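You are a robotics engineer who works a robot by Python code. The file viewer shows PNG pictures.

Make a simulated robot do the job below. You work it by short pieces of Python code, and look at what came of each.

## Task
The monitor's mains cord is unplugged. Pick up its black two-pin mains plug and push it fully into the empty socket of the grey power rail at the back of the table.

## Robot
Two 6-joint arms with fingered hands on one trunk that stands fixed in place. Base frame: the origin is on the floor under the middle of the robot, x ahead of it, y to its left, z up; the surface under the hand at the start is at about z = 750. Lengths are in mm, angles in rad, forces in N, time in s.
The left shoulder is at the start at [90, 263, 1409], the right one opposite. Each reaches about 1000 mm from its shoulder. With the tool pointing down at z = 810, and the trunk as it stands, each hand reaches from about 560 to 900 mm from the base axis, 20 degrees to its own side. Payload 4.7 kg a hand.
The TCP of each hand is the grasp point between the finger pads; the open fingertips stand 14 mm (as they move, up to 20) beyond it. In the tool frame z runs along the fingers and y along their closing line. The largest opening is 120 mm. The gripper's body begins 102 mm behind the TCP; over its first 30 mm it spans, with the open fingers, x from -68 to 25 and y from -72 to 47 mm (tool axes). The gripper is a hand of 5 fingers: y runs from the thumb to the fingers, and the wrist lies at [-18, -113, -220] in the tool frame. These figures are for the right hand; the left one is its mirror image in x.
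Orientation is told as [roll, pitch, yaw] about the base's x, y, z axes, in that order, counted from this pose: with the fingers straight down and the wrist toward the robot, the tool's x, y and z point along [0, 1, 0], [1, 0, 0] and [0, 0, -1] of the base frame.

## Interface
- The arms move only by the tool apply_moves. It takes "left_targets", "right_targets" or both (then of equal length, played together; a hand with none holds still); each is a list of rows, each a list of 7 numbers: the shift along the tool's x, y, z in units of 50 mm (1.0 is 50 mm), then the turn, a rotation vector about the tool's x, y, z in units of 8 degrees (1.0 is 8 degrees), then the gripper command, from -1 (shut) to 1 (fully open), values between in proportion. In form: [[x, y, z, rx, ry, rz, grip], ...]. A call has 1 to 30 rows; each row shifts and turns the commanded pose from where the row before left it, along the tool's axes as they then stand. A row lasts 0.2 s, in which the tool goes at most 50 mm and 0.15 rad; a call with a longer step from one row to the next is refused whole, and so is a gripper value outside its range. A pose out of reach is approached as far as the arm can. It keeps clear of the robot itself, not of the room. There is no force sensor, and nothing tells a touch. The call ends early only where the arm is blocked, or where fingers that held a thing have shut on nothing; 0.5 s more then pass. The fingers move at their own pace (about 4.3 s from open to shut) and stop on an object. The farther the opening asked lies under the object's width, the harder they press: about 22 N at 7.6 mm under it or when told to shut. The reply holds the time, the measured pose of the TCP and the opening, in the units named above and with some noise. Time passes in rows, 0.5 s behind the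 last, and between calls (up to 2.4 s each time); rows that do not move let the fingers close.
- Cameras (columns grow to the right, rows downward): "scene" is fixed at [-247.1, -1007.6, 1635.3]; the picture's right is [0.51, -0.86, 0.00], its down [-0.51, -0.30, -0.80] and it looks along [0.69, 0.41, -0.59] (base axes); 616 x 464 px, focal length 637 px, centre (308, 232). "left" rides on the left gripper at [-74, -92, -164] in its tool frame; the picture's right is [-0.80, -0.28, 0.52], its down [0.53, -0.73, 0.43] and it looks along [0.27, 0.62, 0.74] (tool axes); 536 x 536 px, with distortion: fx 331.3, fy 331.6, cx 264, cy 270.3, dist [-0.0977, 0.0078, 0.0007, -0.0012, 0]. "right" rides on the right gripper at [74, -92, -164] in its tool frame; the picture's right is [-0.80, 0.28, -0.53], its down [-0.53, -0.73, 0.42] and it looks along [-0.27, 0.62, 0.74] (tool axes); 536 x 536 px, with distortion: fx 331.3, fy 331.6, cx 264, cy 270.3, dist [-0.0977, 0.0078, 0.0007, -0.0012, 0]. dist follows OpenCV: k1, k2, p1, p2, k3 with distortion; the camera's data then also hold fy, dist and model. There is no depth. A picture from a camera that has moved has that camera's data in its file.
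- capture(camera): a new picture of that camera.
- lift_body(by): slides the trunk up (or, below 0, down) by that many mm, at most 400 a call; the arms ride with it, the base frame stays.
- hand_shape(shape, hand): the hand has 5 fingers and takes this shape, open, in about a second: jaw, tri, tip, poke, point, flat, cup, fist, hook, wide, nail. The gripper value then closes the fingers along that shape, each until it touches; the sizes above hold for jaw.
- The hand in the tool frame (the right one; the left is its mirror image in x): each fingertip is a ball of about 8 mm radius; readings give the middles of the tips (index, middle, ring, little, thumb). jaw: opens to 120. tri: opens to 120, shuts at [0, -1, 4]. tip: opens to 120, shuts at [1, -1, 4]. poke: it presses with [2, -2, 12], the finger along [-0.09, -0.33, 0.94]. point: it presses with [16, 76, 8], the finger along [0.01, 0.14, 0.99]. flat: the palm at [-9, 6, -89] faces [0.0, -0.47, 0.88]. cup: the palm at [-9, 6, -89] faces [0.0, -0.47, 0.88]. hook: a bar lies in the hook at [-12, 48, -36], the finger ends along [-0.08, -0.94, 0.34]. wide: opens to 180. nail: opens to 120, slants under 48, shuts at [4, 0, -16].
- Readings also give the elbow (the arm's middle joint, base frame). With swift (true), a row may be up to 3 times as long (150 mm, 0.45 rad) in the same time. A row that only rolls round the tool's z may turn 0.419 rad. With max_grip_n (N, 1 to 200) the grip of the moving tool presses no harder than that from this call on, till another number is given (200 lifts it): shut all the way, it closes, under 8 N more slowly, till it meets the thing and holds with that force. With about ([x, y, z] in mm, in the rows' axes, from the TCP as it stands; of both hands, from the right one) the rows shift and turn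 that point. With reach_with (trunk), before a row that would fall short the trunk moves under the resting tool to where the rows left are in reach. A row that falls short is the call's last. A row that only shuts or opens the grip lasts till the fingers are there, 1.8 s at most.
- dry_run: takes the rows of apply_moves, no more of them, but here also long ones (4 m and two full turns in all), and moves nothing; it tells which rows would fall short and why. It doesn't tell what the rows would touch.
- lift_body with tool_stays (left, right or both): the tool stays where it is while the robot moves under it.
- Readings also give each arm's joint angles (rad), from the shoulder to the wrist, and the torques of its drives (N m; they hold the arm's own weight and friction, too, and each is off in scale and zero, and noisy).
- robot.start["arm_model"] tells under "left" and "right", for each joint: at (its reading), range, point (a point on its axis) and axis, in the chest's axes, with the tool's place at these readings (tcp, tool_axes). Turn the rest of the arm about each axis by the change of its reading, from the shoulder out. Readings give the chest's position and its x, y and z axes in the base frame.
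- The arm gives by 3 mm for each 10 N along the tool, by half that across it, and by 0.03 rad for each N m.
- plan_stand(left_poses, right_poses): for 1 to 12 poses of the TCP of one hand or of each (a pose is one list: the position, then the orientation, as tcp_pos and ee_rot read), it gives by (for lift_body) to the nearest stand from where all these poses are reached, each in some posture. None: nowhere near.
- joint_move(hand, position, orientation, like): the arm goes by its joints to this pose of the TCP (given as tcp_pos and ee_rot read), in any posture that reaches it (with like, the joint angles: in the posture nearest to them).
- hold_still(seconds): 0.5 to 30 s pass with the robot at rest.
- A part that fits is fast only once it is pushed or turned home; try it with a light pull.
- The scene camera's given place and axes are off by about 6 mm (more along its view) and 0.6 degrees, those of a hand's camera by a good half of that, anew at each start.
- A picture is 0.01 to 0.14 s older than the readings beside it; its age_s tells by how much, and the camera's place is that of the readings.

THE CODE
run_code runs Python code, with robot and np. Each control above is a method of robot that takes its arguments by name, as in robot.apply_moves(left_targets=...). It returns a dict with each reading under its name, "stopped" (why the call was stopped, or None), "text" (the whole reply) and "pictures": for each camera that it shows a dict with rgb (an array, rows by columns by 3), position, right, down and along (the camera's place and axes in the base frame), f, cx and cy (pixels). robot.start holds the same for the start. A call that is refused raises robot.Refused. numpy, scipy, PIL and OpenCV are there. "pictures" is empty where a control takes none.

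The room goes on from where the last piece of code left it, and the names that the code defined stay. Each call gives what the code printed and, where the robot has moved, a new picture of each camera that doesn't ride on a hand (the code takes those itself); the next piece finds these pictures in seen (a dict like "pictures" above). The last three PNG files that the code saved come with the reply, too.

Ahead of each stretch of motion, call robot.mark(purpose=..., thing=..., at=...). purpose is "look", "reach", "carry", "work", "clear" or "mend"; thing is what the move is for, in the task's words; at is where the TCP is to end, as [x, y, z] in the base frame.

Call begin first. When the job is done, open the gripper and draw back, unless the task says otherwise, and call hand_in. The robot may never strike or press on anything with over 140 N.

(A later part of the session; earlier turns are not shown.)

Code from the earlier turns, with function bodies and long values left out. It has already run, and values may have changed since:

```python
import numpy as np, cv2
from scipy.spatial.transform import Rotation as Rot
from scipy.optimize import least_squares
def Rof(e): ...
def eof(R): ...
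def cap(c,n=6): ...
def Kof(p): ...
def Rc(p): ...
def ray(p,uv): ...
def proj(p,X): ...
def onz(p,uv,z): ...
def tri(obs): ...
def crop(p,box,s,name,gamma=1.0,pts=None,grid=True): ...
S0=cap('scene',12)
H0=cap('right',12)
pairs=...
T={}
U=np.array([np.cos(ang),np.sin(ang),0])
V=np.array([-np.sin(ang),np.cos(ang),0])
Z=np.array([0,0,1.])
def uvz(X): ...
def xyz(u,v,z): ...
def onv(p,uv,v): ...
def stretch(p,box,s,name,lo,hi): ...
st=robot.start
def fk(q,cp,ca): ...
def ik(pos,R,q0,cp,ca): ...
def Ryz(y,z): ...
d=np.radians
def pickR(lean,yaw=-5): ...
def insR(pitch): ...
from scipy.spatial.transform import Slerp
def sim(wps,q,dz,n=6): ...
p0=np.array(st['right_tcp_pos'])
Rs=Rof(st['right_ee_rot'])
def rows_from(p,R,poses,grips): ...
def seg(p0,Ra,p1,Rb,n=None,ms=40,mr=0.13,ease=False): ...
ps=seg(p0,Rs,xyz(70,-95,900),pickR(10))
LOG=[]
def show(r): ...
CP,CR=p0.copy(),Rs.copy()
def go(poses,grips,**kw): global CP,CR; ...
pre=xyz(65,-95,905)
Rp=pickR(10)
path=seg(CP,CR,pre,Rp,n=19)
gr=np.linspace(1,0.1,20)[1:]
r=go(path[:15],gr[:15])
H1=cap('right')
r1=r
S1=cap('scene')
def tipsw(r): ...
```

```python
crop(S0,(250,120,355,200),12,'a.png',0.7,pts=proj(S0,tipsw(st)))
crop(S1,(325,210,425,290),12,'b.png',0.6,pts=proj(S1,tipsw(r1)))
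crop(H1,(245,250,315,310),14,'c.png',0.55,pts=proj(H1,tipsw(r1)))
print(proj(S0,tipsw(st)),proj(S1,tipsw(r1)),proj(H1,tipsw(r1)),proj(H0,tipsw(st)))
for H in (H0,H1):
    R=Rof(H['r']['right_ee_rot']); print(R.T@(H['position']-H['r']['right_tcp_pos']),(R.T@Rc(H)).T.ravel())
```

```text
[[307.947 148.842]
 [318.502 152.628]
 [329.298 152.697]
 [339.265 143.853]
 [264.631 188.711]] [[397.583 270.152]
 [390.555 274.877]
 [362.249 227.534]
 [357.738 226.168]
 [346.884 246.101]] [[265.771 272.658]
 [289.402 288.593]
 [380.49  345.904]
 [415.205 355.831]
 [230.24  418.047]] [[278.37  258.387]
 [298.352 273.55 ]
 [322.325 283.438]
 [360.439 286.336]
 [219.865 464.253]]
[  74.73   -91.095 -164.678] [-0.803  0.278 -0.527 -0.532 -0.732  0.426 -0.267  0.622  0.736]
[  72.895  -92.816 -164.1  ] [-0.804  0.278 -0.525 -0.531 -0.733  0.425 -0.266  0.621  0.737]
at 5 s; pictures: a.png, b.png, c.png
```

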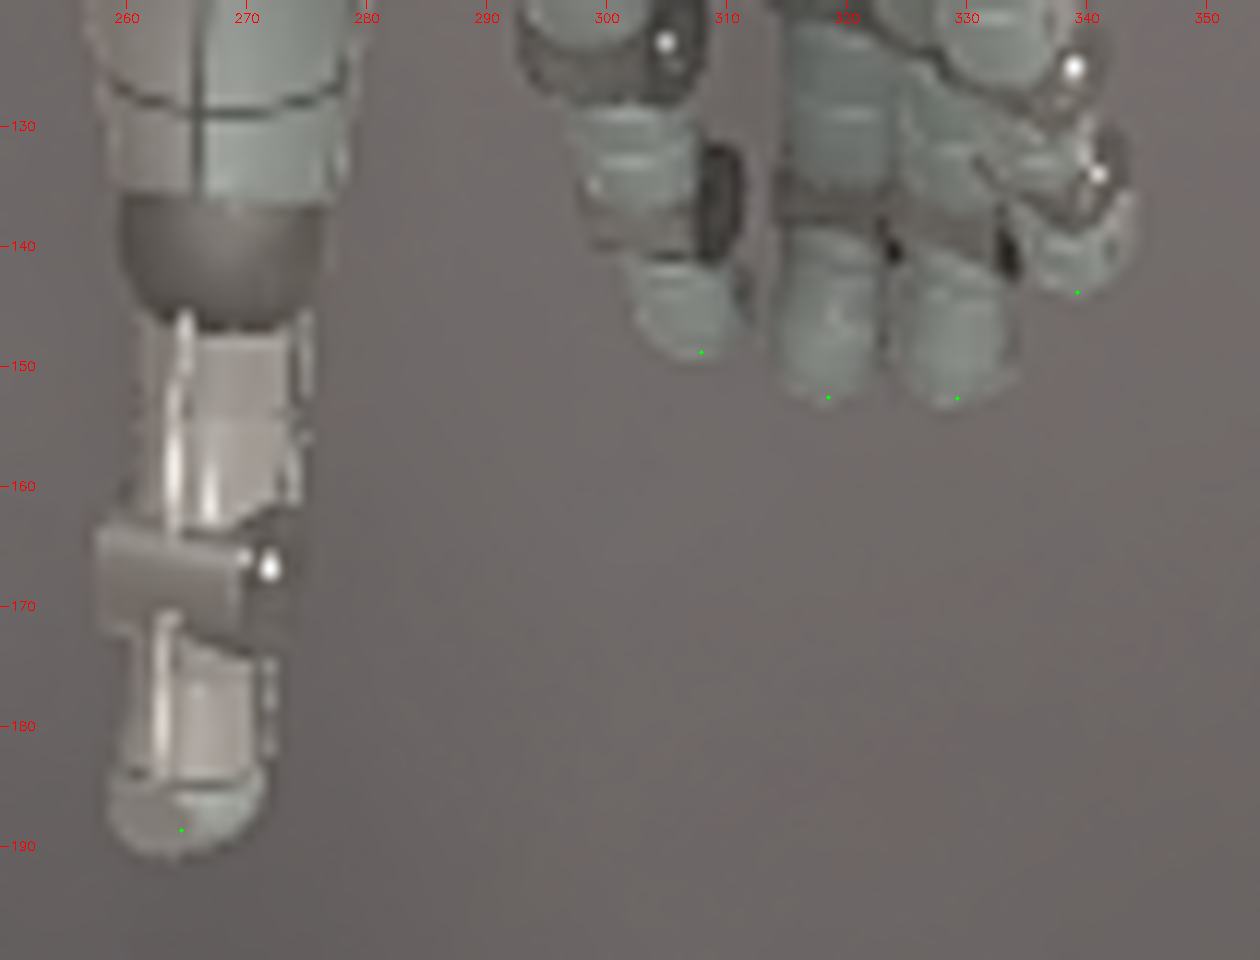

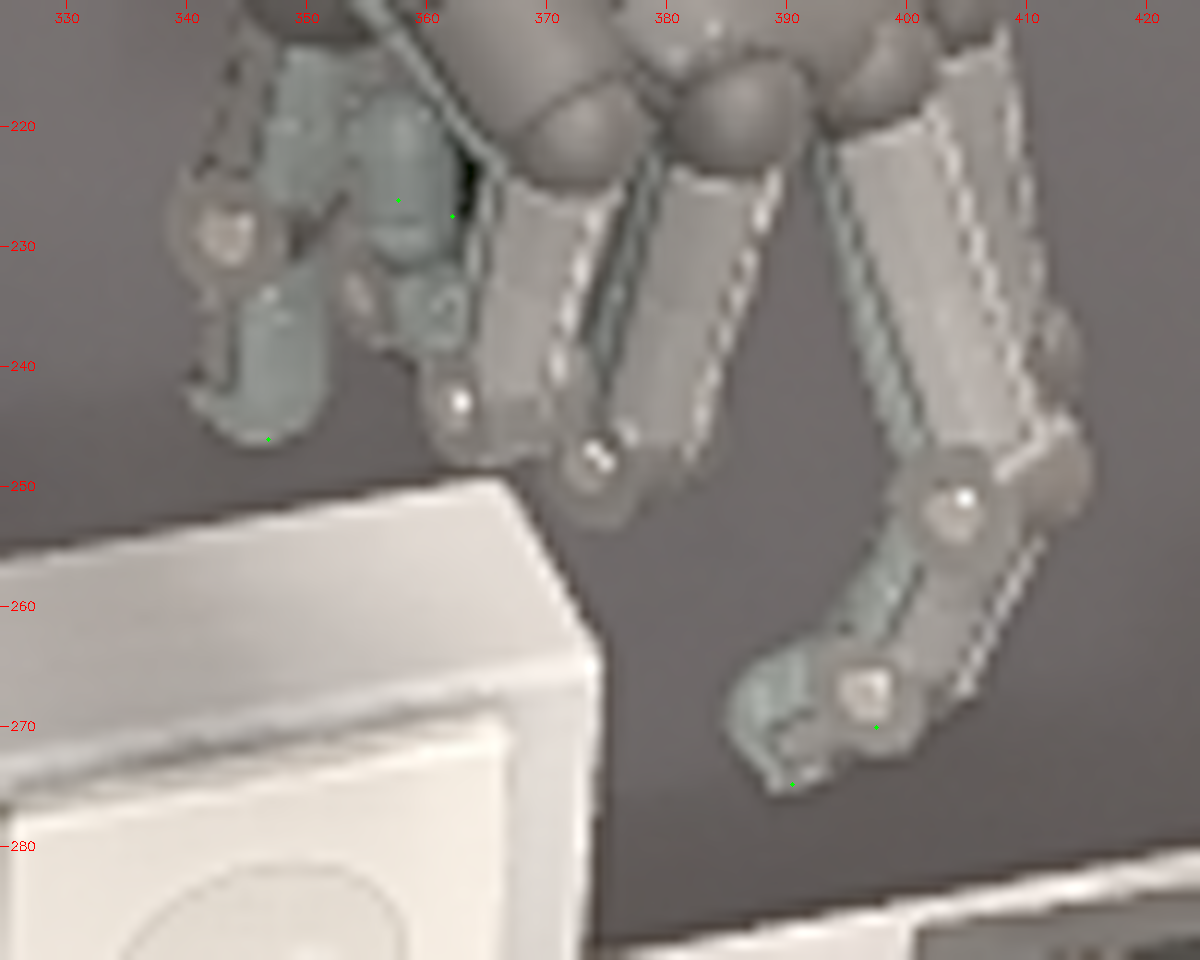

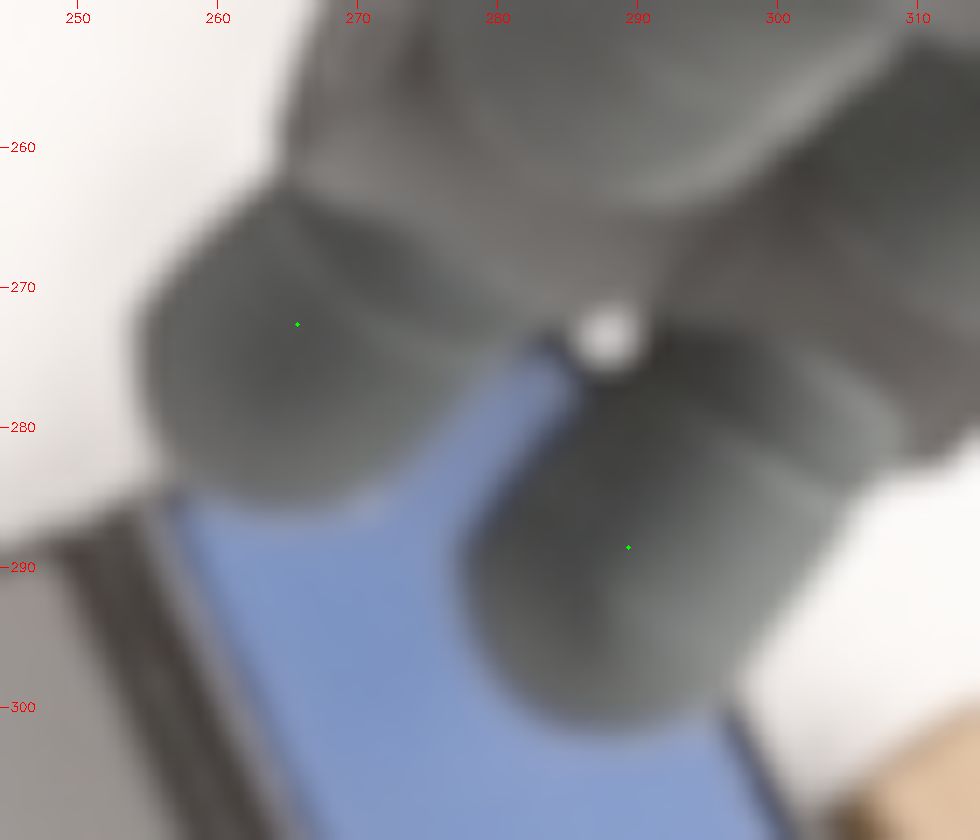

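```python
Mt=np.array([73.9,-92,-164.4]); MR=Rc({'right':[-0.8035,0.278,-0.526],'down':[-0.5315,-0.7325,0.4255],'along':[-0.2665,0.6215,0.7365]})
def toolof(H):
    R=Rc(H)@MR.T; return H['position']-R@Mt,R
def adj(p,x):
    q=dict(p);R=Rc(p);q['position']=p['position']+R@x[:3];R=R@Rot.from_rotvec(x[3:6]).as_matrix()
    q['right'],q['down'],q['along']=R.T;return q
OBS={k:{'S':a,'H0':b} for k,(a,b) in pairs.items() if k not in('plugA','plugB','bend','relief','mon TL','mon BL')}
for k,v in {'rail front R':(55.5,356),'plate3 TL':(123.5,479),'plate3 TR':(79,372.5),'pad TR':(212,303),'pad TL':(244.5,376.3),'esc':(5.5,272.5),'dock TR':(229,397)}.items(): OBS[k]['H1']=v
VIEWS={'H0':H0,'H1':H1}
TIPS=[('S','H0',0,(306.8,144.8)),('S','H0',1,(318.3,148.5)),('S','H0',2,(329,148.7)),('S','H0',3,(339.3,139.7)),('S','H0',4,(265,184.5)),('S','H1',4,(346.5,241.5)),('S','H1',1,(389.8,269.7)),
('H1','H1',0,(265.4,275)),('H1','H1',1,(288.5,290.8)),('H0','H0',0,(276.5,259)),('H0','H0',1,(297.5,273.5)),('H0','H0',2,(321,283.5))]
def ba():
    names=list(OBS);vs=list(VIEWS)
    def unpack(x):
        cams={'S':adj(S0,x[:6])}
        for i,v in enumerate(vs): cams[v]=adj(VIEWS[v],x[6:12]+x[12+6*i:18+6*i])
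        return cams,x[12+6*len(vs):].reshape(-1,3)
    def f(x):
        cams,X=unpack(x);res=[x[:3]/[6,6,10],x[3:6]/d(.6),x[6:9]/3,x[9:12]/d(.35)]
        for i in range(len(vs)): res+=[x[12+6*i:15+6*i]/.7,x[15+6*i:18+6*i]/.002]
        for k,Xk in zip(names,X):
            for v,uv in OBS[k].items(): res.append((proj(cams[v],Xk)[0]-uv)/(.5 if v=='S' else .9))
        for c,v,i,uv in TIPS:
            p,R=toolof(VIEWS[v]);res.append((proj(cams[c],p+R@np.array(VIEWS[v]['r']['right_fingertips'][i]))[0]-uv)/(.8 if c=='S' else 1.2))
        return np.concatenate(res)
    allc=dict(VIEWS,S=S0)
    x0=np.r_[np.zeros(12+6*len(vs)),np.concatenate([tri([(allc[v],uv) for v,uv in OBS[k].items()])[0] for k in names])]
    s=least_squares(f,x0,loss='soft_l1',x_scale='jac');cams,X=unpack(s.x)
    print('cost',s.cost,len(s.fun),'scene',s.x[:3],np.degrees(s.x[3:6]),'hand',s.x[6:9],np.degrees(s.x[9:12]))
    for k,Xk in zip(names,X): print(k,uvz(Xk).round(1),{v:(proj(cams[v],Xk)[0]-uv).round(1).tolist() for v,uv in OBS[k].items()})
    return s.x,cams,dict(zip(names,X))
xb,CAM,PT=ba()
from scipy.ndimage import map_coordinates
from scipy.spatial import ConvexHull
def fib(n):
    i=np.arange(n)+.5;ph=np.arccos(1-2*i/n);th=np.pi*(1+5**.5)*i
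    return np.c_[np.cos(th)*np.sin(ph),np.sin(th)*np.sin(ph),np.cos(ph)]
SP=fib(500)
def rbox(dim,r): return np.sign(SP)*(np.array(dim)/2-r)+SP*r
def hulld(P2,E):
    h=ConvexHull(P2);return (E@h.equations[:,:2].T+h.equations[:,2]).max(1)
def edges(p,poly,rad=2.5,step=1.5,closed=False):
    g=p['rgb'].mean(2);poly=np.array(poly,float);out=[]
    if closed: poly=np.r_[poly,poly[:1]]
    for a,b in zip(poly[:-1],poly[1:]):
        L=np.linalg.norm(b-a);t=(b-a)/L;n=np.array([t[1],-t[0]])
        for s in np.arange(0,L,step):
            ks=np.arange(-rad,rad+.01,.1);Q=a+t*s+ks[:,None]*n
            v=map_coordinates(g,[Q[:,1],Q[:,0]],order=3);gr=np.gradient(v)
            j=np.argmax(gr)
            if 0<j<len(ks)-1: out.append(Q[j])
    return np.array(out)
ES=np.r_[edges(S0,[(385.5,335),(384.5,330),(400.5,321.5),(404,325),(409.5,336),(409,339),(393.5,347.3),(389,343)])]
E1=np.r_[edges(H1,[(142,334),(137,335),(128.5,329.5),(125,303),(128,298.5),(151,292.5),(160,297.5),(163.3,324),(161,328),(153,331)])]
E0=edges(H0,[(238.5,408),(237.5,402),(256,395),(258.5,396.5)],rad=2)
def fitplug(obs,c0,Rg,dim=None):
    def f(x):
        R=Rg@Rot.from_rotvec(x[3:6]).as_matrix();D=x[6:10] if dim is None else dim
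        B=rbox(D[:3],D[3])@R.T+x[:3]
        return np.concatenate([hulld(proj(p,B),E)*w for p,E,w in obs])
    x0=np.r_[c0,0,0,0,[34,34,24,4] if dim is None else []]
    s=least_squares(f,x0,loss='soft_l1',f_scale=.4,diff_step=None,x_scale='jac')
    R=Rg@Rot.from_rotvec(s.x[3:6]).as_matrix()
    return s.x[:3],R,s.x[6:],np.sqrt(np.mean(s.fun**2))
# plug axes: x=w (top), y=s, z=p (pins)
c,Rg,dim,e=fitplug([(CAM['S'],ES,1),(CAM['H1'],E1,1),(CAM['H0'],E0,.5)],xyz(72,-92,786),pickR(-26))
B3=np.array([U,V,Z])
print(uvz(c),dim,e,'\nw,s,p in uvz\n',(B3@Rg).T)
```

```text
cost 8.325783082447733 126 scene [ 0.727  2.556 -9.044] [-0.228 -0.09   0.431] hand [ 0.433 -1.009 -1.467] [-0.02   0.055  0.097]
rail back R [ 62.5  58.9 864.3] {'S': [0.2, -0.1], 'H0': [-0.5, 0.3]}
rail front R [ 60.9   9.9 864.7] {'S': [-0.4, 0.0], 'H0': [0.2, 0.3], 'H1': [-0.1, -0.3]}
plate3 TL [-38.8   1.9 860.5] {'S': [-0.7, 0.1], 'H0': [0.5, -0.7], 'H1': [0.1, -0.3]}
plate3 TR [ 43.4  -0.2 860.9] {'S': [0.1, -0.1], 'H0': [0.3, 1.0], 'H1': [-0.2, 0.3]}
plate3 BL [-38.2   1.3 778.4] {'S': [0.3, -0.1], 'H0': [-0.9, 0.3]}
plate2 TL [-178.3    3.3  859.7] {'S': [0.0, -0.0], 'H0': [-0.0, 0.0]}
plate2 TR [-95.7   3.3 859. ] {'S': [0.0, -0.0], 'H0': [-0.0, 0.0]}
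plate2 BL [-178.4    3.1  778.1] {'S': [0.1, -0.0], 'H0': [-0.2, 0.0]}
dock TR [ -59.9 -154.9  767.1] {'S': [0.0, 0.1], 'H0': [0.5, -0.3], 'H1': [0.2, 0.4]}
dock TL [-157.7 -152.5  766.9] {'S': [-0.1, 0.0], 'H0': [0.2, -0.1]}
dockpin1 [-113.4 -189.7  763.2] {'S': [0.2, -0.1], 'H0': [-0.5, 0.1]}
dockpin2 [-104.7 -189.8  763.4] {'S': [-0.1, 0.0], 'H0': [0.2, -0.1]}
pad TR [  54.5 -196.3  757.1] {'S': [-0.0, 0.1], 'H0': [-0.7, -0.9], 'H1': [0.6, -0.6]}
pad TL [ -51.9 -194.2  756.4] {'S': [0.1, -0.0], 'H0': [-0.0, 0.1], 'H1': [0.0, 0.3]}
blue TR [  50.4 -271.8  761.8] {'S': [-0.1, 0.1], 'H0': [0.3, -0.1]}
esc [155.9  11.2 774.6] {'S': [-0.1, -0.0], 'H0': [0.1, 0.6], 'H1': [-0.2, -0.1]}
[ 72.323 -96.406 778.478] [38.559 34.732 23.426  5.79 ] 0.14486194180989428 
w,s,p in uvz
 [[ 0.875 -0.087  0.476]
 [-0.086 -0.996 -0.024]
 [ 0.476 -0.019 -0.879]]
at 5 s; pictures: none, as the robot has not moved
```

```python
c_pl,R_pl,DIM=c.copy(),Rg.copy(),dim.copy()
cs=np.array([(380,342),(375,345.5),(369,347),(362,345.5),(361,351),(363,360),(370,368),(382,377),(396,385),(410,389),(420,390),(430,389),(445,388.5),(463,389),(480,392),(490,400)],float)
cs=np.concatenate([np.linspace(a,b,30) for a,b in zip(cs[:-1],cs[1:])])
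ch=[(148.5,343),(150,357),(157,367),(175,371),(200,368),(222,359),(231,346),(237,320),(233,298),(222,281),(213,267),(210,250),(213,233),(222,225)]
cord=[];j0=0
for uv in ch:
    best=min([(np.abs(tri([(CAM['S'],cs[j]),(CAM['H1'],uv)])[1]).sum(),j) for j in range(j0,min(len(cs),j0+90))]);j0=best[1]
    X=tri([(CAM['S'],cs[j0]),(CAM['H1'],uv)])[0];cord.append(X);print(uvz(X).round(0),round(best[0],1),uvz(onz(CAM['H1'],uv,753)).round(0))
print(np.linalg.norm(np.diff(cord,axis=0),axis=1).sum())
ES2=np.r_[edges(S0,[(272,320.5),(268,320),(266.7,316),(265.5,301),(267,299),(282,297),(284.3,302),(285.5,316),(283,318.3),(280,319)],rad=2)]
E02=edges(H0,[(104,414.5),(100,402),(101.5,398.5),(124,391),(127,393),(130.5,403),(129,407),(113,413.5)],rad=2)
c2,R2,_,e=fitplug([(CAM['S'],ES2,1),(CAM['H0'],E02,1)],xyz(-137,-9,819),insR(0),DIM)
print(uvz(c2),e,(B3@R2).T)
for uv in [(341,292.3),(350.5,290.4),(274.2,304.4)]: print(uvz(onv(CAM['S'],uv,1 if uv[0]>300 else 3)))
```

```text
[ 41. -93. 764.] 0.0 [ 41. -97. 753.]
[ 26. -92. 755.] 0.1 [ 26. -92. 753.]
[ 13. -92. 760.] 0.0 [ 12. -95. 753.]
[   1. -104.  773.] 0.0 [  -1. -112.  753.]
[  -7. -124.  791.] 0.0 [ -13. -143.  753.]
[ -11. -154.  790.] 0.0 [ -17. -176.  753.]
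[  -3. -174.  789.] 0.0 [  -8. -197.  753.]
[  21. -203.  782.] 0.0 [  19. -223.  753.]
[  49. -218.  773.] 0.2 [  49. -233.  753.]
[  76. -219.  765.] 0.0 [  77. -227.  753.]
[  99. -219.  759.] 0.2 [ 100. -223.  753.]
[ 123. -226.  760.] 0.2 [ 124. -231.  753.]
[ 143. -238.  766.] 0.3 [ 147. -248.  753.]
[ 149. -251.  775.] 0.2 [ 156. -270.  753.]
323.0739822922272
[-136.053  -10.525  818.622] 0.6681396806106871 [[-0.097 -0.02   0.995]
 [ 0.995 -0.009  0.097]
 [ 0.007  1.     0.021]]
[ -6.359   1.    817.922]
[ 12.723   1.    818.166]
[-136.766    3.     817.523]
at 5 s; pictures: none, as the robot has not moved
```

```python
def graspof(c,R,rel=32):
    w,s,p=R.T; s=s-Z*s[2]; s/=np.linalg.norm(s)
    Rg=Ryz(s,p*np.cos(d(rel))-w*np.sin(d(rel)))
    return c-2*p-Rg@np.array([-.5,0,5]),Rg
pg,Rgr=graspof(c_pl,R_pl); print(uvz(pg),eof(Rgr))
CP,CR=toolof(H1); print(CP,r1['right_tcp_pos'],eof(CR),r1['right_ee_rot'])
def chk(ps,r,dz=0,every=1):
    q=r['right_joint angles'];c=np.array(r['chest position'])+dz*Z;ok=True
    for i,(p,R) in enumerate(ps):
        q,e=ik(p,R,q,c,r['chest axes']);pts=fk(q,c,r['chest axes'])[2]
        ok&=e<.5
        if i%every==0 or i==len(ps)-1: print(i,uvz(p).round(0),q.round(2),round(e,1),'elb',uvz(pts[3]).round(0),'wr',uvz(pts[5]).round(0))
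    return ok
pre=pg+80*Z
sl=Slerp([0,1],Rot.from_matrix([CR,Rgr]))
ts=np.linspace(0,1,8)[1:]
ps=[(CP+(pre-CP)*(1-(1-t)**1.5),sl(t**1.2).as_matrix()) for t in ts]
if chk(ps,r1):
    robot.mark(purpose='reach',thing='black two-pin mains plug',at=[float(x) for x in pg])
    r2=go(ps,np.linspace(.33,0.03,8)[1:])
    H2=cap('right');H2['r']=r2;S2=cap('scene')
    print(uvz(toolof(H2)[0]))
    A2=adj(H2,xb[6:12])
    def outline(p,c,R):
        P2=proj(p,rbox(DIM[:3],DIM[3])@R.T+c);return P2[ConvexHull(P2).vertices]
    crop(H2,(0,0,536,536),2,'a.png',0.7)
    crop(H2,(140,240,320,460),5,'b.png',0.6,pts=outline(A2,c_pl,R_pl))
```

```text
[ 72.181 -96.437 785.195] [-0.063  0.    -2.432]
[ 518.948 -673.861  971.003] [519.7, -675.0, 971.3] [-0.127  0.051 -1.725] [-0.128, 0.05, -1.725]
0 [ 27. -81. 949.] [ 0.33  0.79  0.    1.43  0.16 -1.97  1.55] 0.0 elb [-267. -198. 1127.] wr [ -19.   12. 1175.]
1 [ 38. -85. 929.] [ 0.36  0.77  0.    1.32  0.13 -1.93  1.61] 0.0 elb [-264. -182. 1125.] wr [  -2.   13. 1154.]
2 [ 48. -88. 911.] [ 0.4   0.74  0.    1.2   0.1  -1.9   1.68] 0.0 elb [-259. -165. 1125.] wr [  15.   14. 1135.]
3 [ 56. -91. 895.] [ 0.45  0.73  0.    1.07  0.09 -1.87  1.75] 0.0 elb [-252. -147. 1129.] wr [  32.   15. 1118.]
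4 [ 64. -94. 881.] [ 0.5   0.71  0.    0.93  0.07 -1.84  1.84] 0.0 elb [-244. -127. 1136.] wr [  49.   16. 1104.]
5 [ 69. -95. 871.] [ 0.56  0.7   0.    0.79  0.07 -1.8   1.92] 0.0 elb [-234. -107. 1147.] wr [  64.   17. 1092.]
6 [ 72. -96. 865.] [ 0.62  0.7   0.    0.64  0.07 -1.77  2.01] 0.0 elb [-223.  -87. 1162.] wr [  78.   17. 1086.]
t 7.5 stopped None | uvz [ 72.5 -93.5 867.5] cmd [ 72.2 -96.4 865.2] rot err deg [-0.05 -0.07  0.09] w 60.8
 q [0.611, 0.7, 0.0, 0.679, 0.075, -1.794, 2.018] tau [23.61, 19.33, 1.1, 5.32, -1.09, -0.37, -0.33] elb [-228.  -91. 1160.] chest [7.0, -3.3, 1397.3]
 tips [[9.9, 40.0, 4.9], [-10.6, 39.0, 5.2], [-29.8, -9.4, -65.9], [-43.6, -9.7, -73.0], [-0.3, -40.2, 4.0]]
[ 74.353 -94.258 866.809]
at 7 s; pictures: scene, a.png, b.png
```

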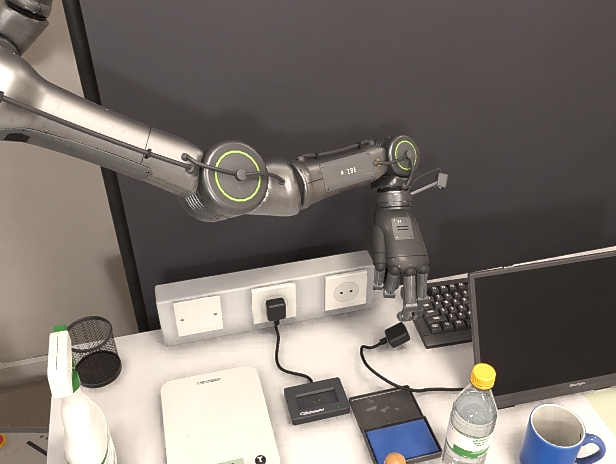

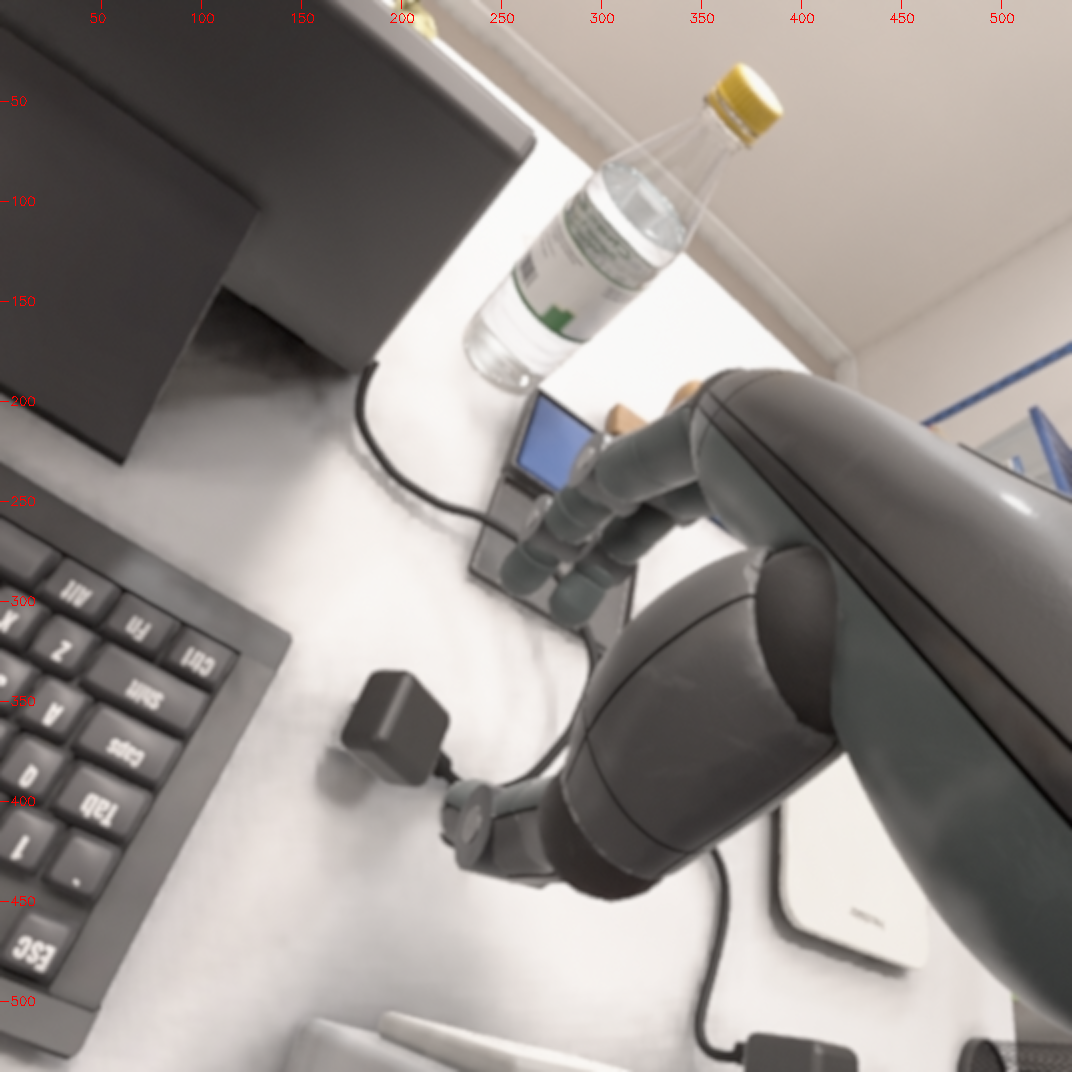

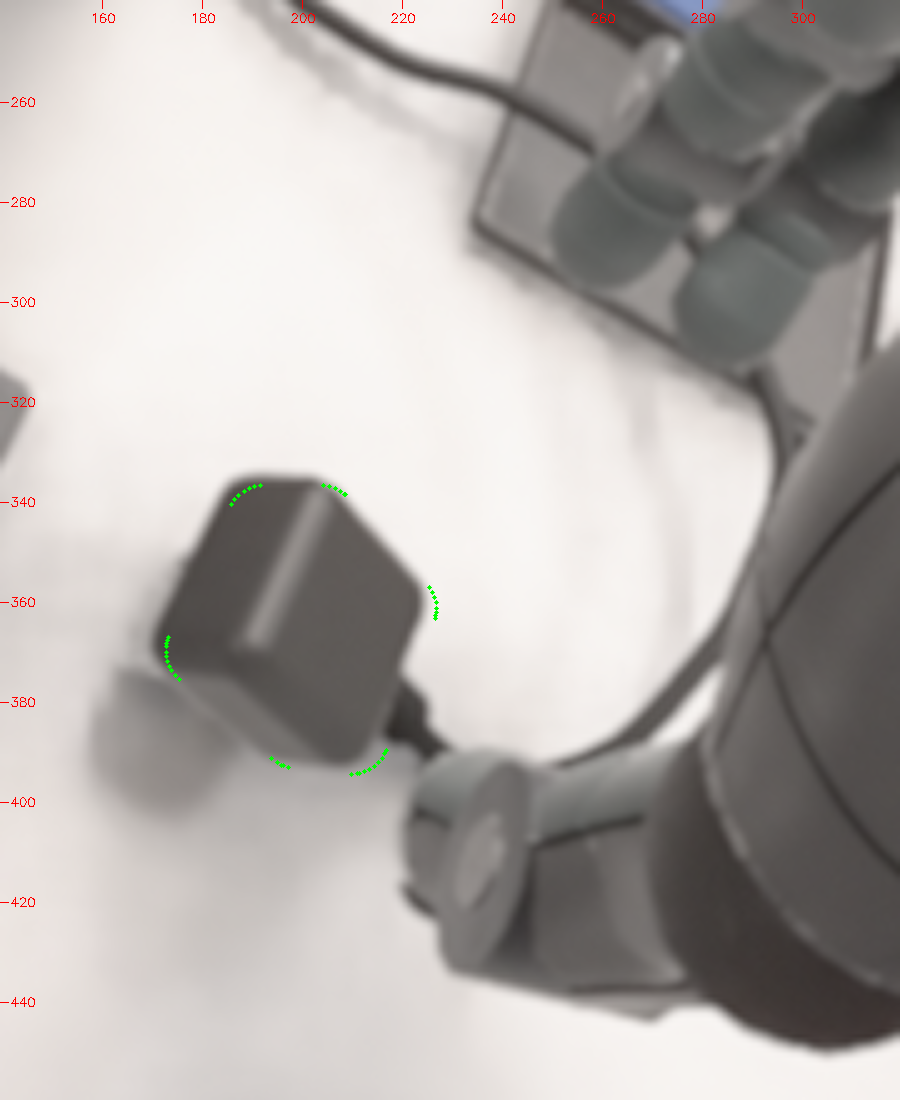

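```python
E2=edges(H2,[(216,388),(211,392.5),(200,392),(193,389.5),(172,372.5),(170,367),(184,337),(188,334.3),(203,334.5),(207,337),(222.5,355),(224,361),(220,372)],rad=2.5)
def fitplug2(obs,c0,Rg,dim=None,sig=1.0):
    n=len(obs)
    def f(x):
        R=Rg@Rot.from_rotvec(x[3:6]).as_matrix();D=x[6+3*n:] if dim is None else dim
        B=rbox(D[:3],D[3])@R.T+x[:3]
        return np.concatenate([hulld(proj(p,B+x[6+3*i:9+3*i]),E)*w for i,(p,E,w) in enumerate(obs)]+[x[6:6+3*n]/sig*.5])
    x0=np.r_[c0,0,0,0,np.zeros(3*n),DIM if dim is None else []]
    s=least_squares(f,x0,loss='soft_l1',f_scale=.6,x_scale='jac')
    return s.x[:3],Rg@Rot.from_rotvec(s.x[3:6]).as_matrix(),s.x[6+3*n:],s.x[6:6+3*n].reshape(-1,3),np.sqrt(np.mean(s.fun**2))
c,Rg,dim,offs,e=fitplug2([(CAM['S'],ES,1),(CAM['H1'],E1,1),(CAM['H0'],E0,.5),(A2,E2,1)],c_pl,R_pl)
print(uvz(c),dim,e,'\n',offs@B3.T,'\n',(B3@Rg).T)
pt,Rt=toolof(H2); print('plug in tool',Rt.T@(c+offs[-1]-pt))
pg2,Rgr2=graspof(c+offs[-1],Rg); print('delta uvz',B3@(pg2-pt),np.degrees(Rot.from_matrix(Rt.T@Rgr2).as_rotvec()))
crop(H2,(160,265,310,400),7,'b.png',0.6,pts=np.r_[outline(A2,c+offs[-1],Rg),proj(A2,np.array(r2['right_fingertips'])@Rt.T+pt)])
```

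```text
[ 73.196 -96.399 777.704] [38.779 34.804 23.141  5.7  ] 0.18605466417087269 
 [[-0.432  0.411  0.247]
 [-0.835 -0.451 -0.338]
 [ 0.148  0.317  0.049]
 [ 1.311 -0.679  0.034]] 
 [[ 0.877 -0.094  0.472]
 [-0.096 -0.995 -0.02 ]
 [ 0.471 -0.028 -0.882]]
plug in tool [ 6.1    2.859 88.86 ]
delta uvz [  0.043  -2.844 -82.352] [ 0.003 -0.181  0.655]
at 7 s; pictures: b.png
```

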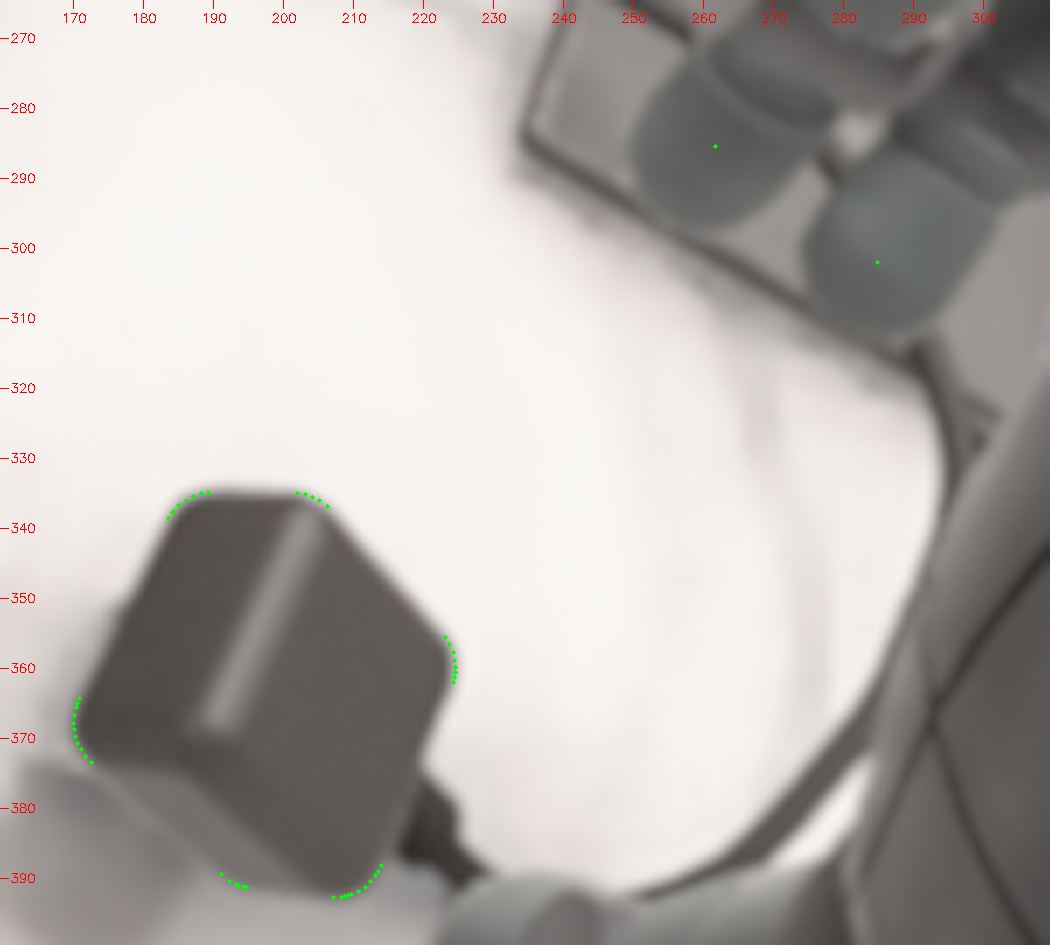

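```python
c_pl,R_pl,DIM=c.copy(),Rg.copy(),dim.copy()
r3=robot.lift_body(by=-58); CP=CP-58*Z; show(r3)
H3=cap('right');H3['r']=r3;S3=cap('scene');A3=adj(H3,xb[6:12])
print(uvz(toolof(H3)[0]))
crop(H3,(170,255,320,420),6,'a.png',0.6,pts=outline(A3,c_pl,R_pl))
crop(S3,(340,280,450,370),10,'b.png',0.6)
```

```text
t 8.7 stopped None | uvz [ 72.6 -94.  809.6] cmd [ 72.2 -96.4 807.2] rot err deg [ 0.05  0.1  -0.09] w 61.1
 q [0.607, 0.7, 0.0, 0.689, 0.077, -1.798, 2.019] tau [23.98, 19.56, 1.17, 4.93, -1.11, -0.38, -0.43] elb [-226.  -93. 1103.] chest [6.7, -3.9, 1338.6]
 tips [[9.9, 40.0, 4.9], [-10.6, 39.0, 5.2], [-29.8, -9.4, -65.9], [-43.6, -9.7, -73.0], [-0.3, -40.2, 4.0]]
[ 72.463 -94.676 809.623]
at 9 s; pictures: scene, a.png, b.png
```

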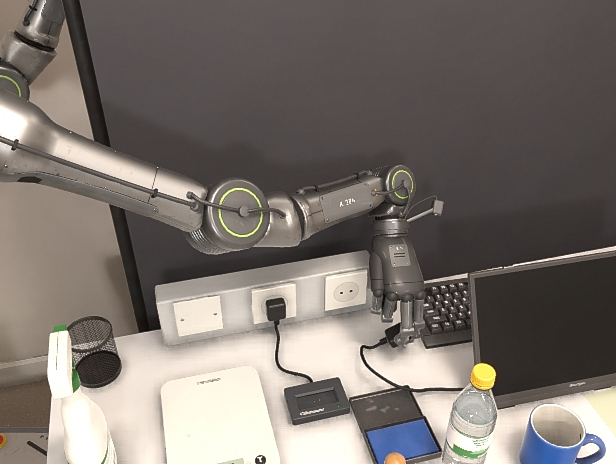

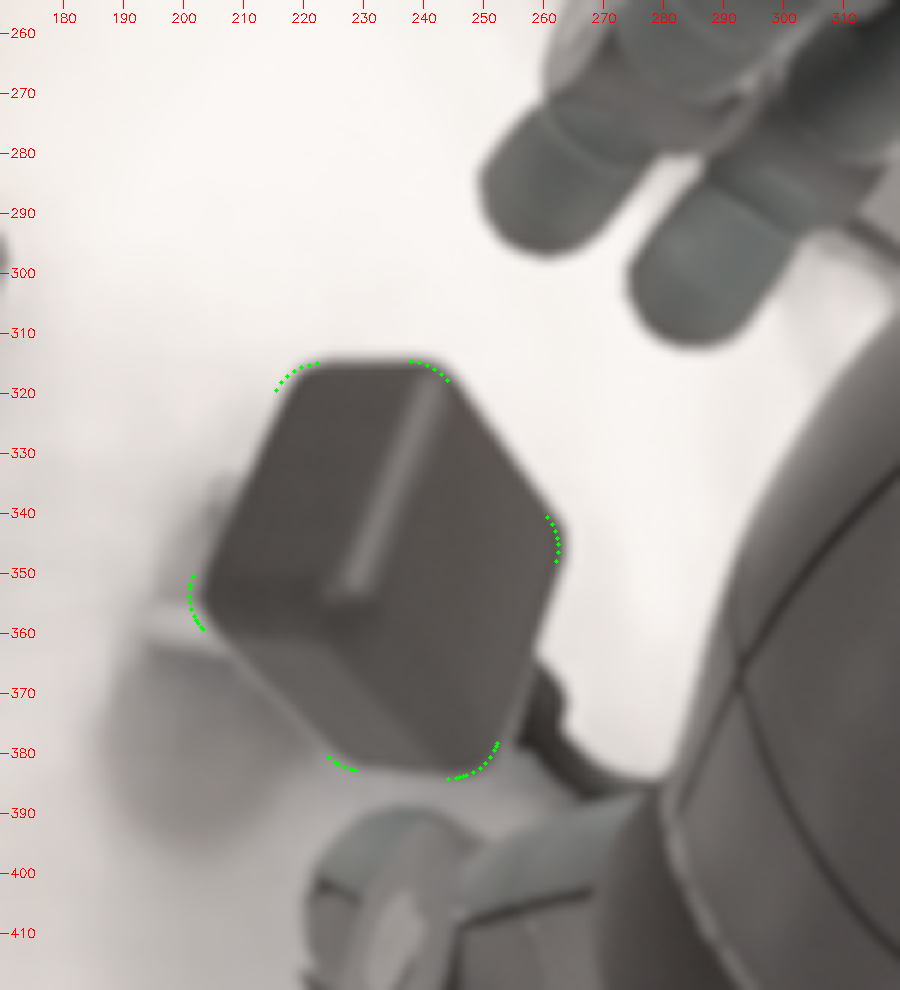

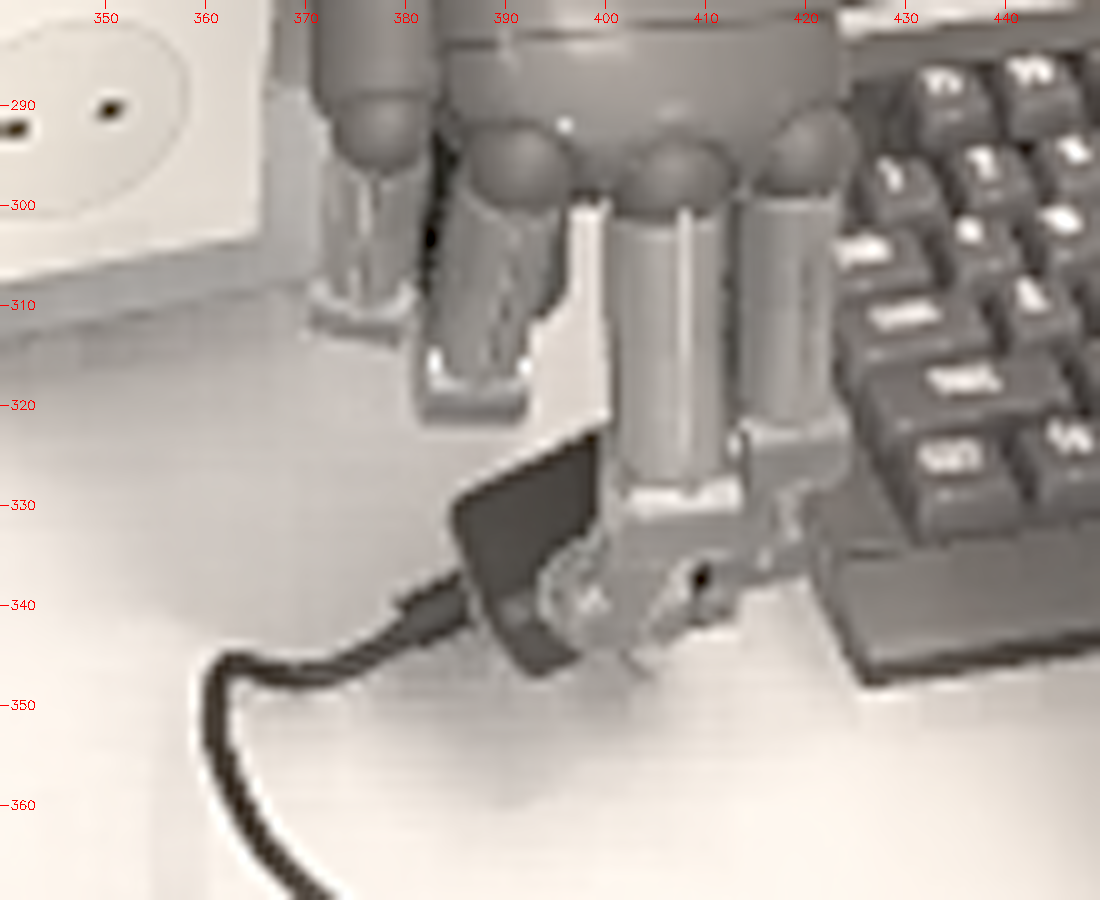

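```python
E3=edges(H3,[(254,377),(249,383),(244,383.7),(228,382.5),(223,379),(203.5,358),(202,353),(217,318),(222,314),(240,313.5),(245,317),(262,340),(264,346),(259.5,361)],rad=2.5)
c,Rg,dim,offs,e=fitplug2([(CAM['S'],ES,1),(CAM['H1'],E1,1),(CAM['H0'],E0,.5),(A2,E2,1),(A3,E3,1)],c_pl,R_pl)
print(uvz(c),dim,e,'\n',offs@B3.T,'\n',(B3@Rg).T)
c_pl,R_pl,DIM=c.copy(),Rg.copy(),dim.copy();offs3=offs.copy()
pt,Rt=toolof(H3); print('plug in tool',Rt.T@(c+offs[-1]-pt))
pg2,Rgr2=graspof(c+offs[-1],Rg); dl=pg2-pt; dr=Rot.from_matrix(Rt.T@Rgr2).as_rotvec();print('delta uvz',B3@dl,np.degrees(dr))
for w in (-3,0,3): print(w,proj(A3,np.array([[w,-9.5,30.5],[w,9.5,30.5]])@Rg.T+c+offs[-1]).ravel())
if np.linalg.norm(dl[:2])<5 and -29<dl[2]<-21 and np.linalg.norm(dr)<d(3):
    ps=seg(CP,CR,CP+dl,CR@Rot.from_rotvec(dr).as_matrix(),n=4,ease=True)
    if chk(ps,r3):
        r4=go(ps,[-.05,-.12,-.2,-.27])
        H4=cap('right');H4['r']=r4;S4=cap('scene');A4=adj(H4,xb[6:12]);print(uvz(toolof(H4)[0]))
        crop(H4,(180,265,330,430),6,'a.png',0.6,pts=outline(A4,c_pl,R_pl))
        crop(S4,(340,280,450,370),10,'b.png',0.6)
```

```text
[ 72.972 -96.539 778.052] [38.851 34.932 22.954  5.774] 0.18024942708298194 
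 [[-0.352  0.275  0.221]
 [-0.628 -0.233 -0.492]
 [ 0.191  0.466  0.053]
 [ 1.604 -0.489 -0.16 ]
 [-0.425 -0.343  0.359]] 
 [[ 0.878 -0.093  0.47 ]
 [-0.101 -0.995 -0.009]
 [ 0.468 -0.04  -0.883]]
plug in tool [ 2.203  2.252 31.131]
delta uvz [ -0.009  -2.213 -24.493] [-0.045 -0.438  0.978]
-3 [197.345 361.123 207.603 338.696]
0 [195.105 358.919 205.544 336.42 ]
3 [192.83  356.679 203.454 334.108]
0 [ 72. -97. 802.] [ 0.64  0.69  0.    0.59  0.06 -1.74  2.01] 0.0 elb [-223.  -80. 1107.] wr [  79.   17. 1023.]
1 [ 72. -98. 795.] [ 0.66  0.69  0.    0.53  0.05 -1.7   2.01] 0.0 elb [-221.  -74. 1111.] wr [  80.   16. 1016.]
2 [ 72. -98. 788.] [ 0.68  0.68  0.    0.47  0.05 -1.66  2.02] 0.0 elb [-218.  -65. 1115.] wr [  81.   15. 1008.]
3 [ 72. -99. 783.] [ 0.7   0.68  0.    0.41  0.04 -1.63  2.02] 0.0 elb [-216.  -58. 1120.] wr [  82.   15. 1003.]
t 10.9 stopped None | uvz [ 73.2 -97.9 784.9] cmd [ 72.2 -98.7 782.7] rot err deg [ 0.1   0.13 -0.09] w 42.0
 q [0.653, 0.681, 0.0, 0.527, 0.058, -1.689, 2.028] tau [24.64, 19.19, 1.21, 5.47, -1.13, -0.57, -0.4] elb [-224.  -74. 1114.] chest [6.3, -3.6, 1338.6]
 tips [[9.8, 29.4, 5.1], [-10.7, 30.5, 5.2], [-29.8, -9.2, -65.5], [-43.0, -10.0, -74.2], [-0.6, -32.6, 4.4]]
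[ 73.008 -96.882 785.424]
at 11 s; pictures: scene, a.png, b.png
```

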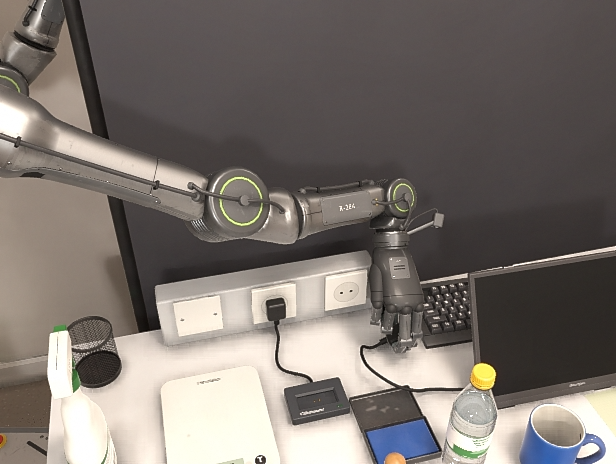

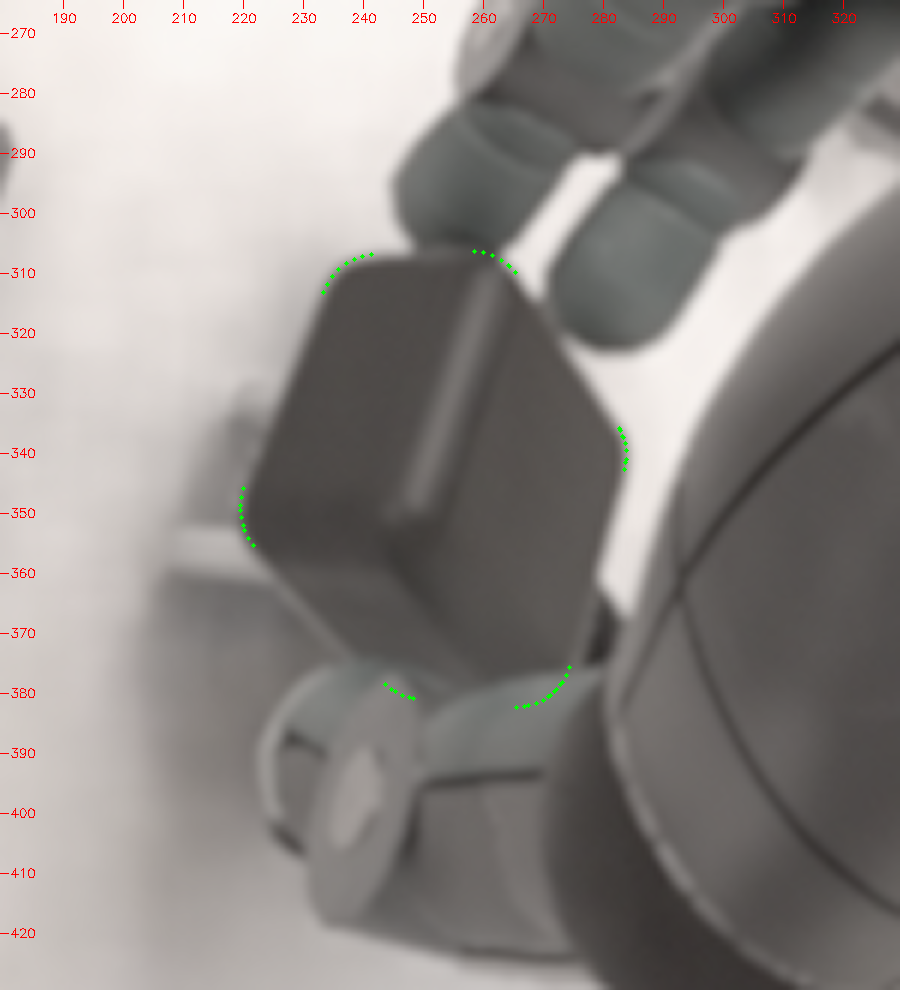

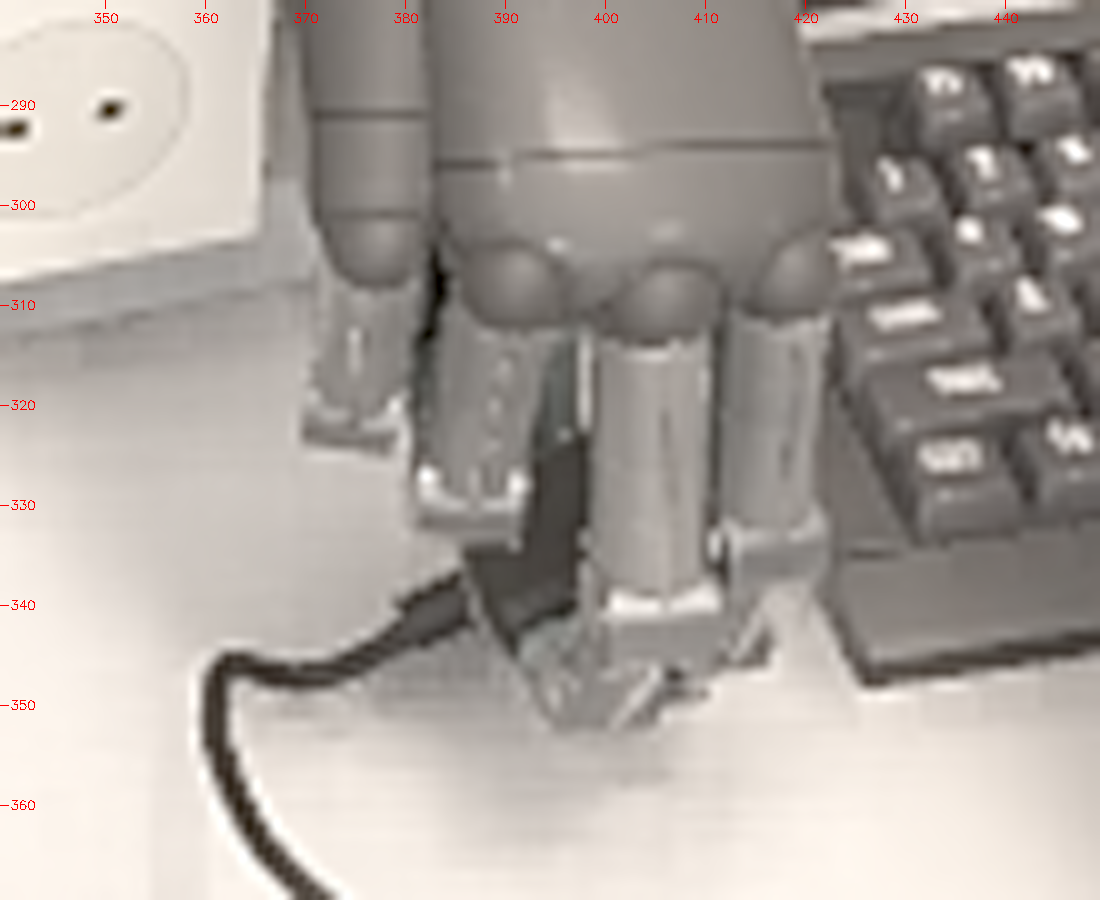

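```python
pp=CP-0.7*Z
r5=go([(pp,CR),(pp,CR),(pp,CR)],[-.38,-.48,-1])
print(r5['text'][-600:])
H5=cap('right');H5['r']=r5;S5=cap('scene');A5=adj(H5,xb[6:12]);print(uvz(toolof(H5)[0]))
crop(H5,(180,265,330,430),6,'a.png',0.6,pts=outline(A5,c_pl,R_pl))
crop(S5,(340,280,450,370),10,'b.png',0.6)
```

```text
t 12.7 stopped None | uvz [ 72.8 -97.5 783.3] cmd [ 72.2 -98.7 782. ] rot err deg [ 0.1   0.13 -0.09] w 31.2
 q [0.653, 0.679, 0.0, 0.524, 0.058, -1.688, 2.03] tau [24.19, 19.18, 1.02, 5.46, -1.22, -0.52, -0.35] elb [-224.  -74. 1108.] chest [6.4, -3.6, 1338.6]
 tips [[9.8, 24.8, 4.9], [-10.8, 24.5, 4.5], [-29.3, -7.3, -76.0], [-43.1, -8.4, -82.6], [0.9, -23.7, 2.8]]
 783.3]
right_ee_rot: [-0.068, 0.0, -2.447]
right_grip_width: 31.2
right_shape: tri
right_fingertips: [[9.8, 24.8, 4.9], [-10.8, 24.5, 4.5], [-29.3, -7.3, -76.0], [-43.1, -8.4, -82.6], [0.9, -23.7, 2.8]]
right_joint angles: [0.653, 0.679, 0.0, 0.524, 0.058, -1.688, 2.03]
right_joint torques: [24.19, 19.18, 1.02, 5.46, -1.22, -0.52, -0.35]
right_elbow: [350.5, -503.9, 1107.8]
right joints allow a turn about the tool's z of: [0.0, -2.967]
trunk travel left (down, up): [-816.0, 124.0]
chest position: [6.4, -3.6, 1338.6]
chest axes: [[1.0, 0.0, -0.0047], [0.0, 1.0, 0.0028], [0.0047, -0.0028, 1.0]]
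[ 73.322 -96.786 783.303]
at 13 s; pictures: scene, a.png, b.png
```

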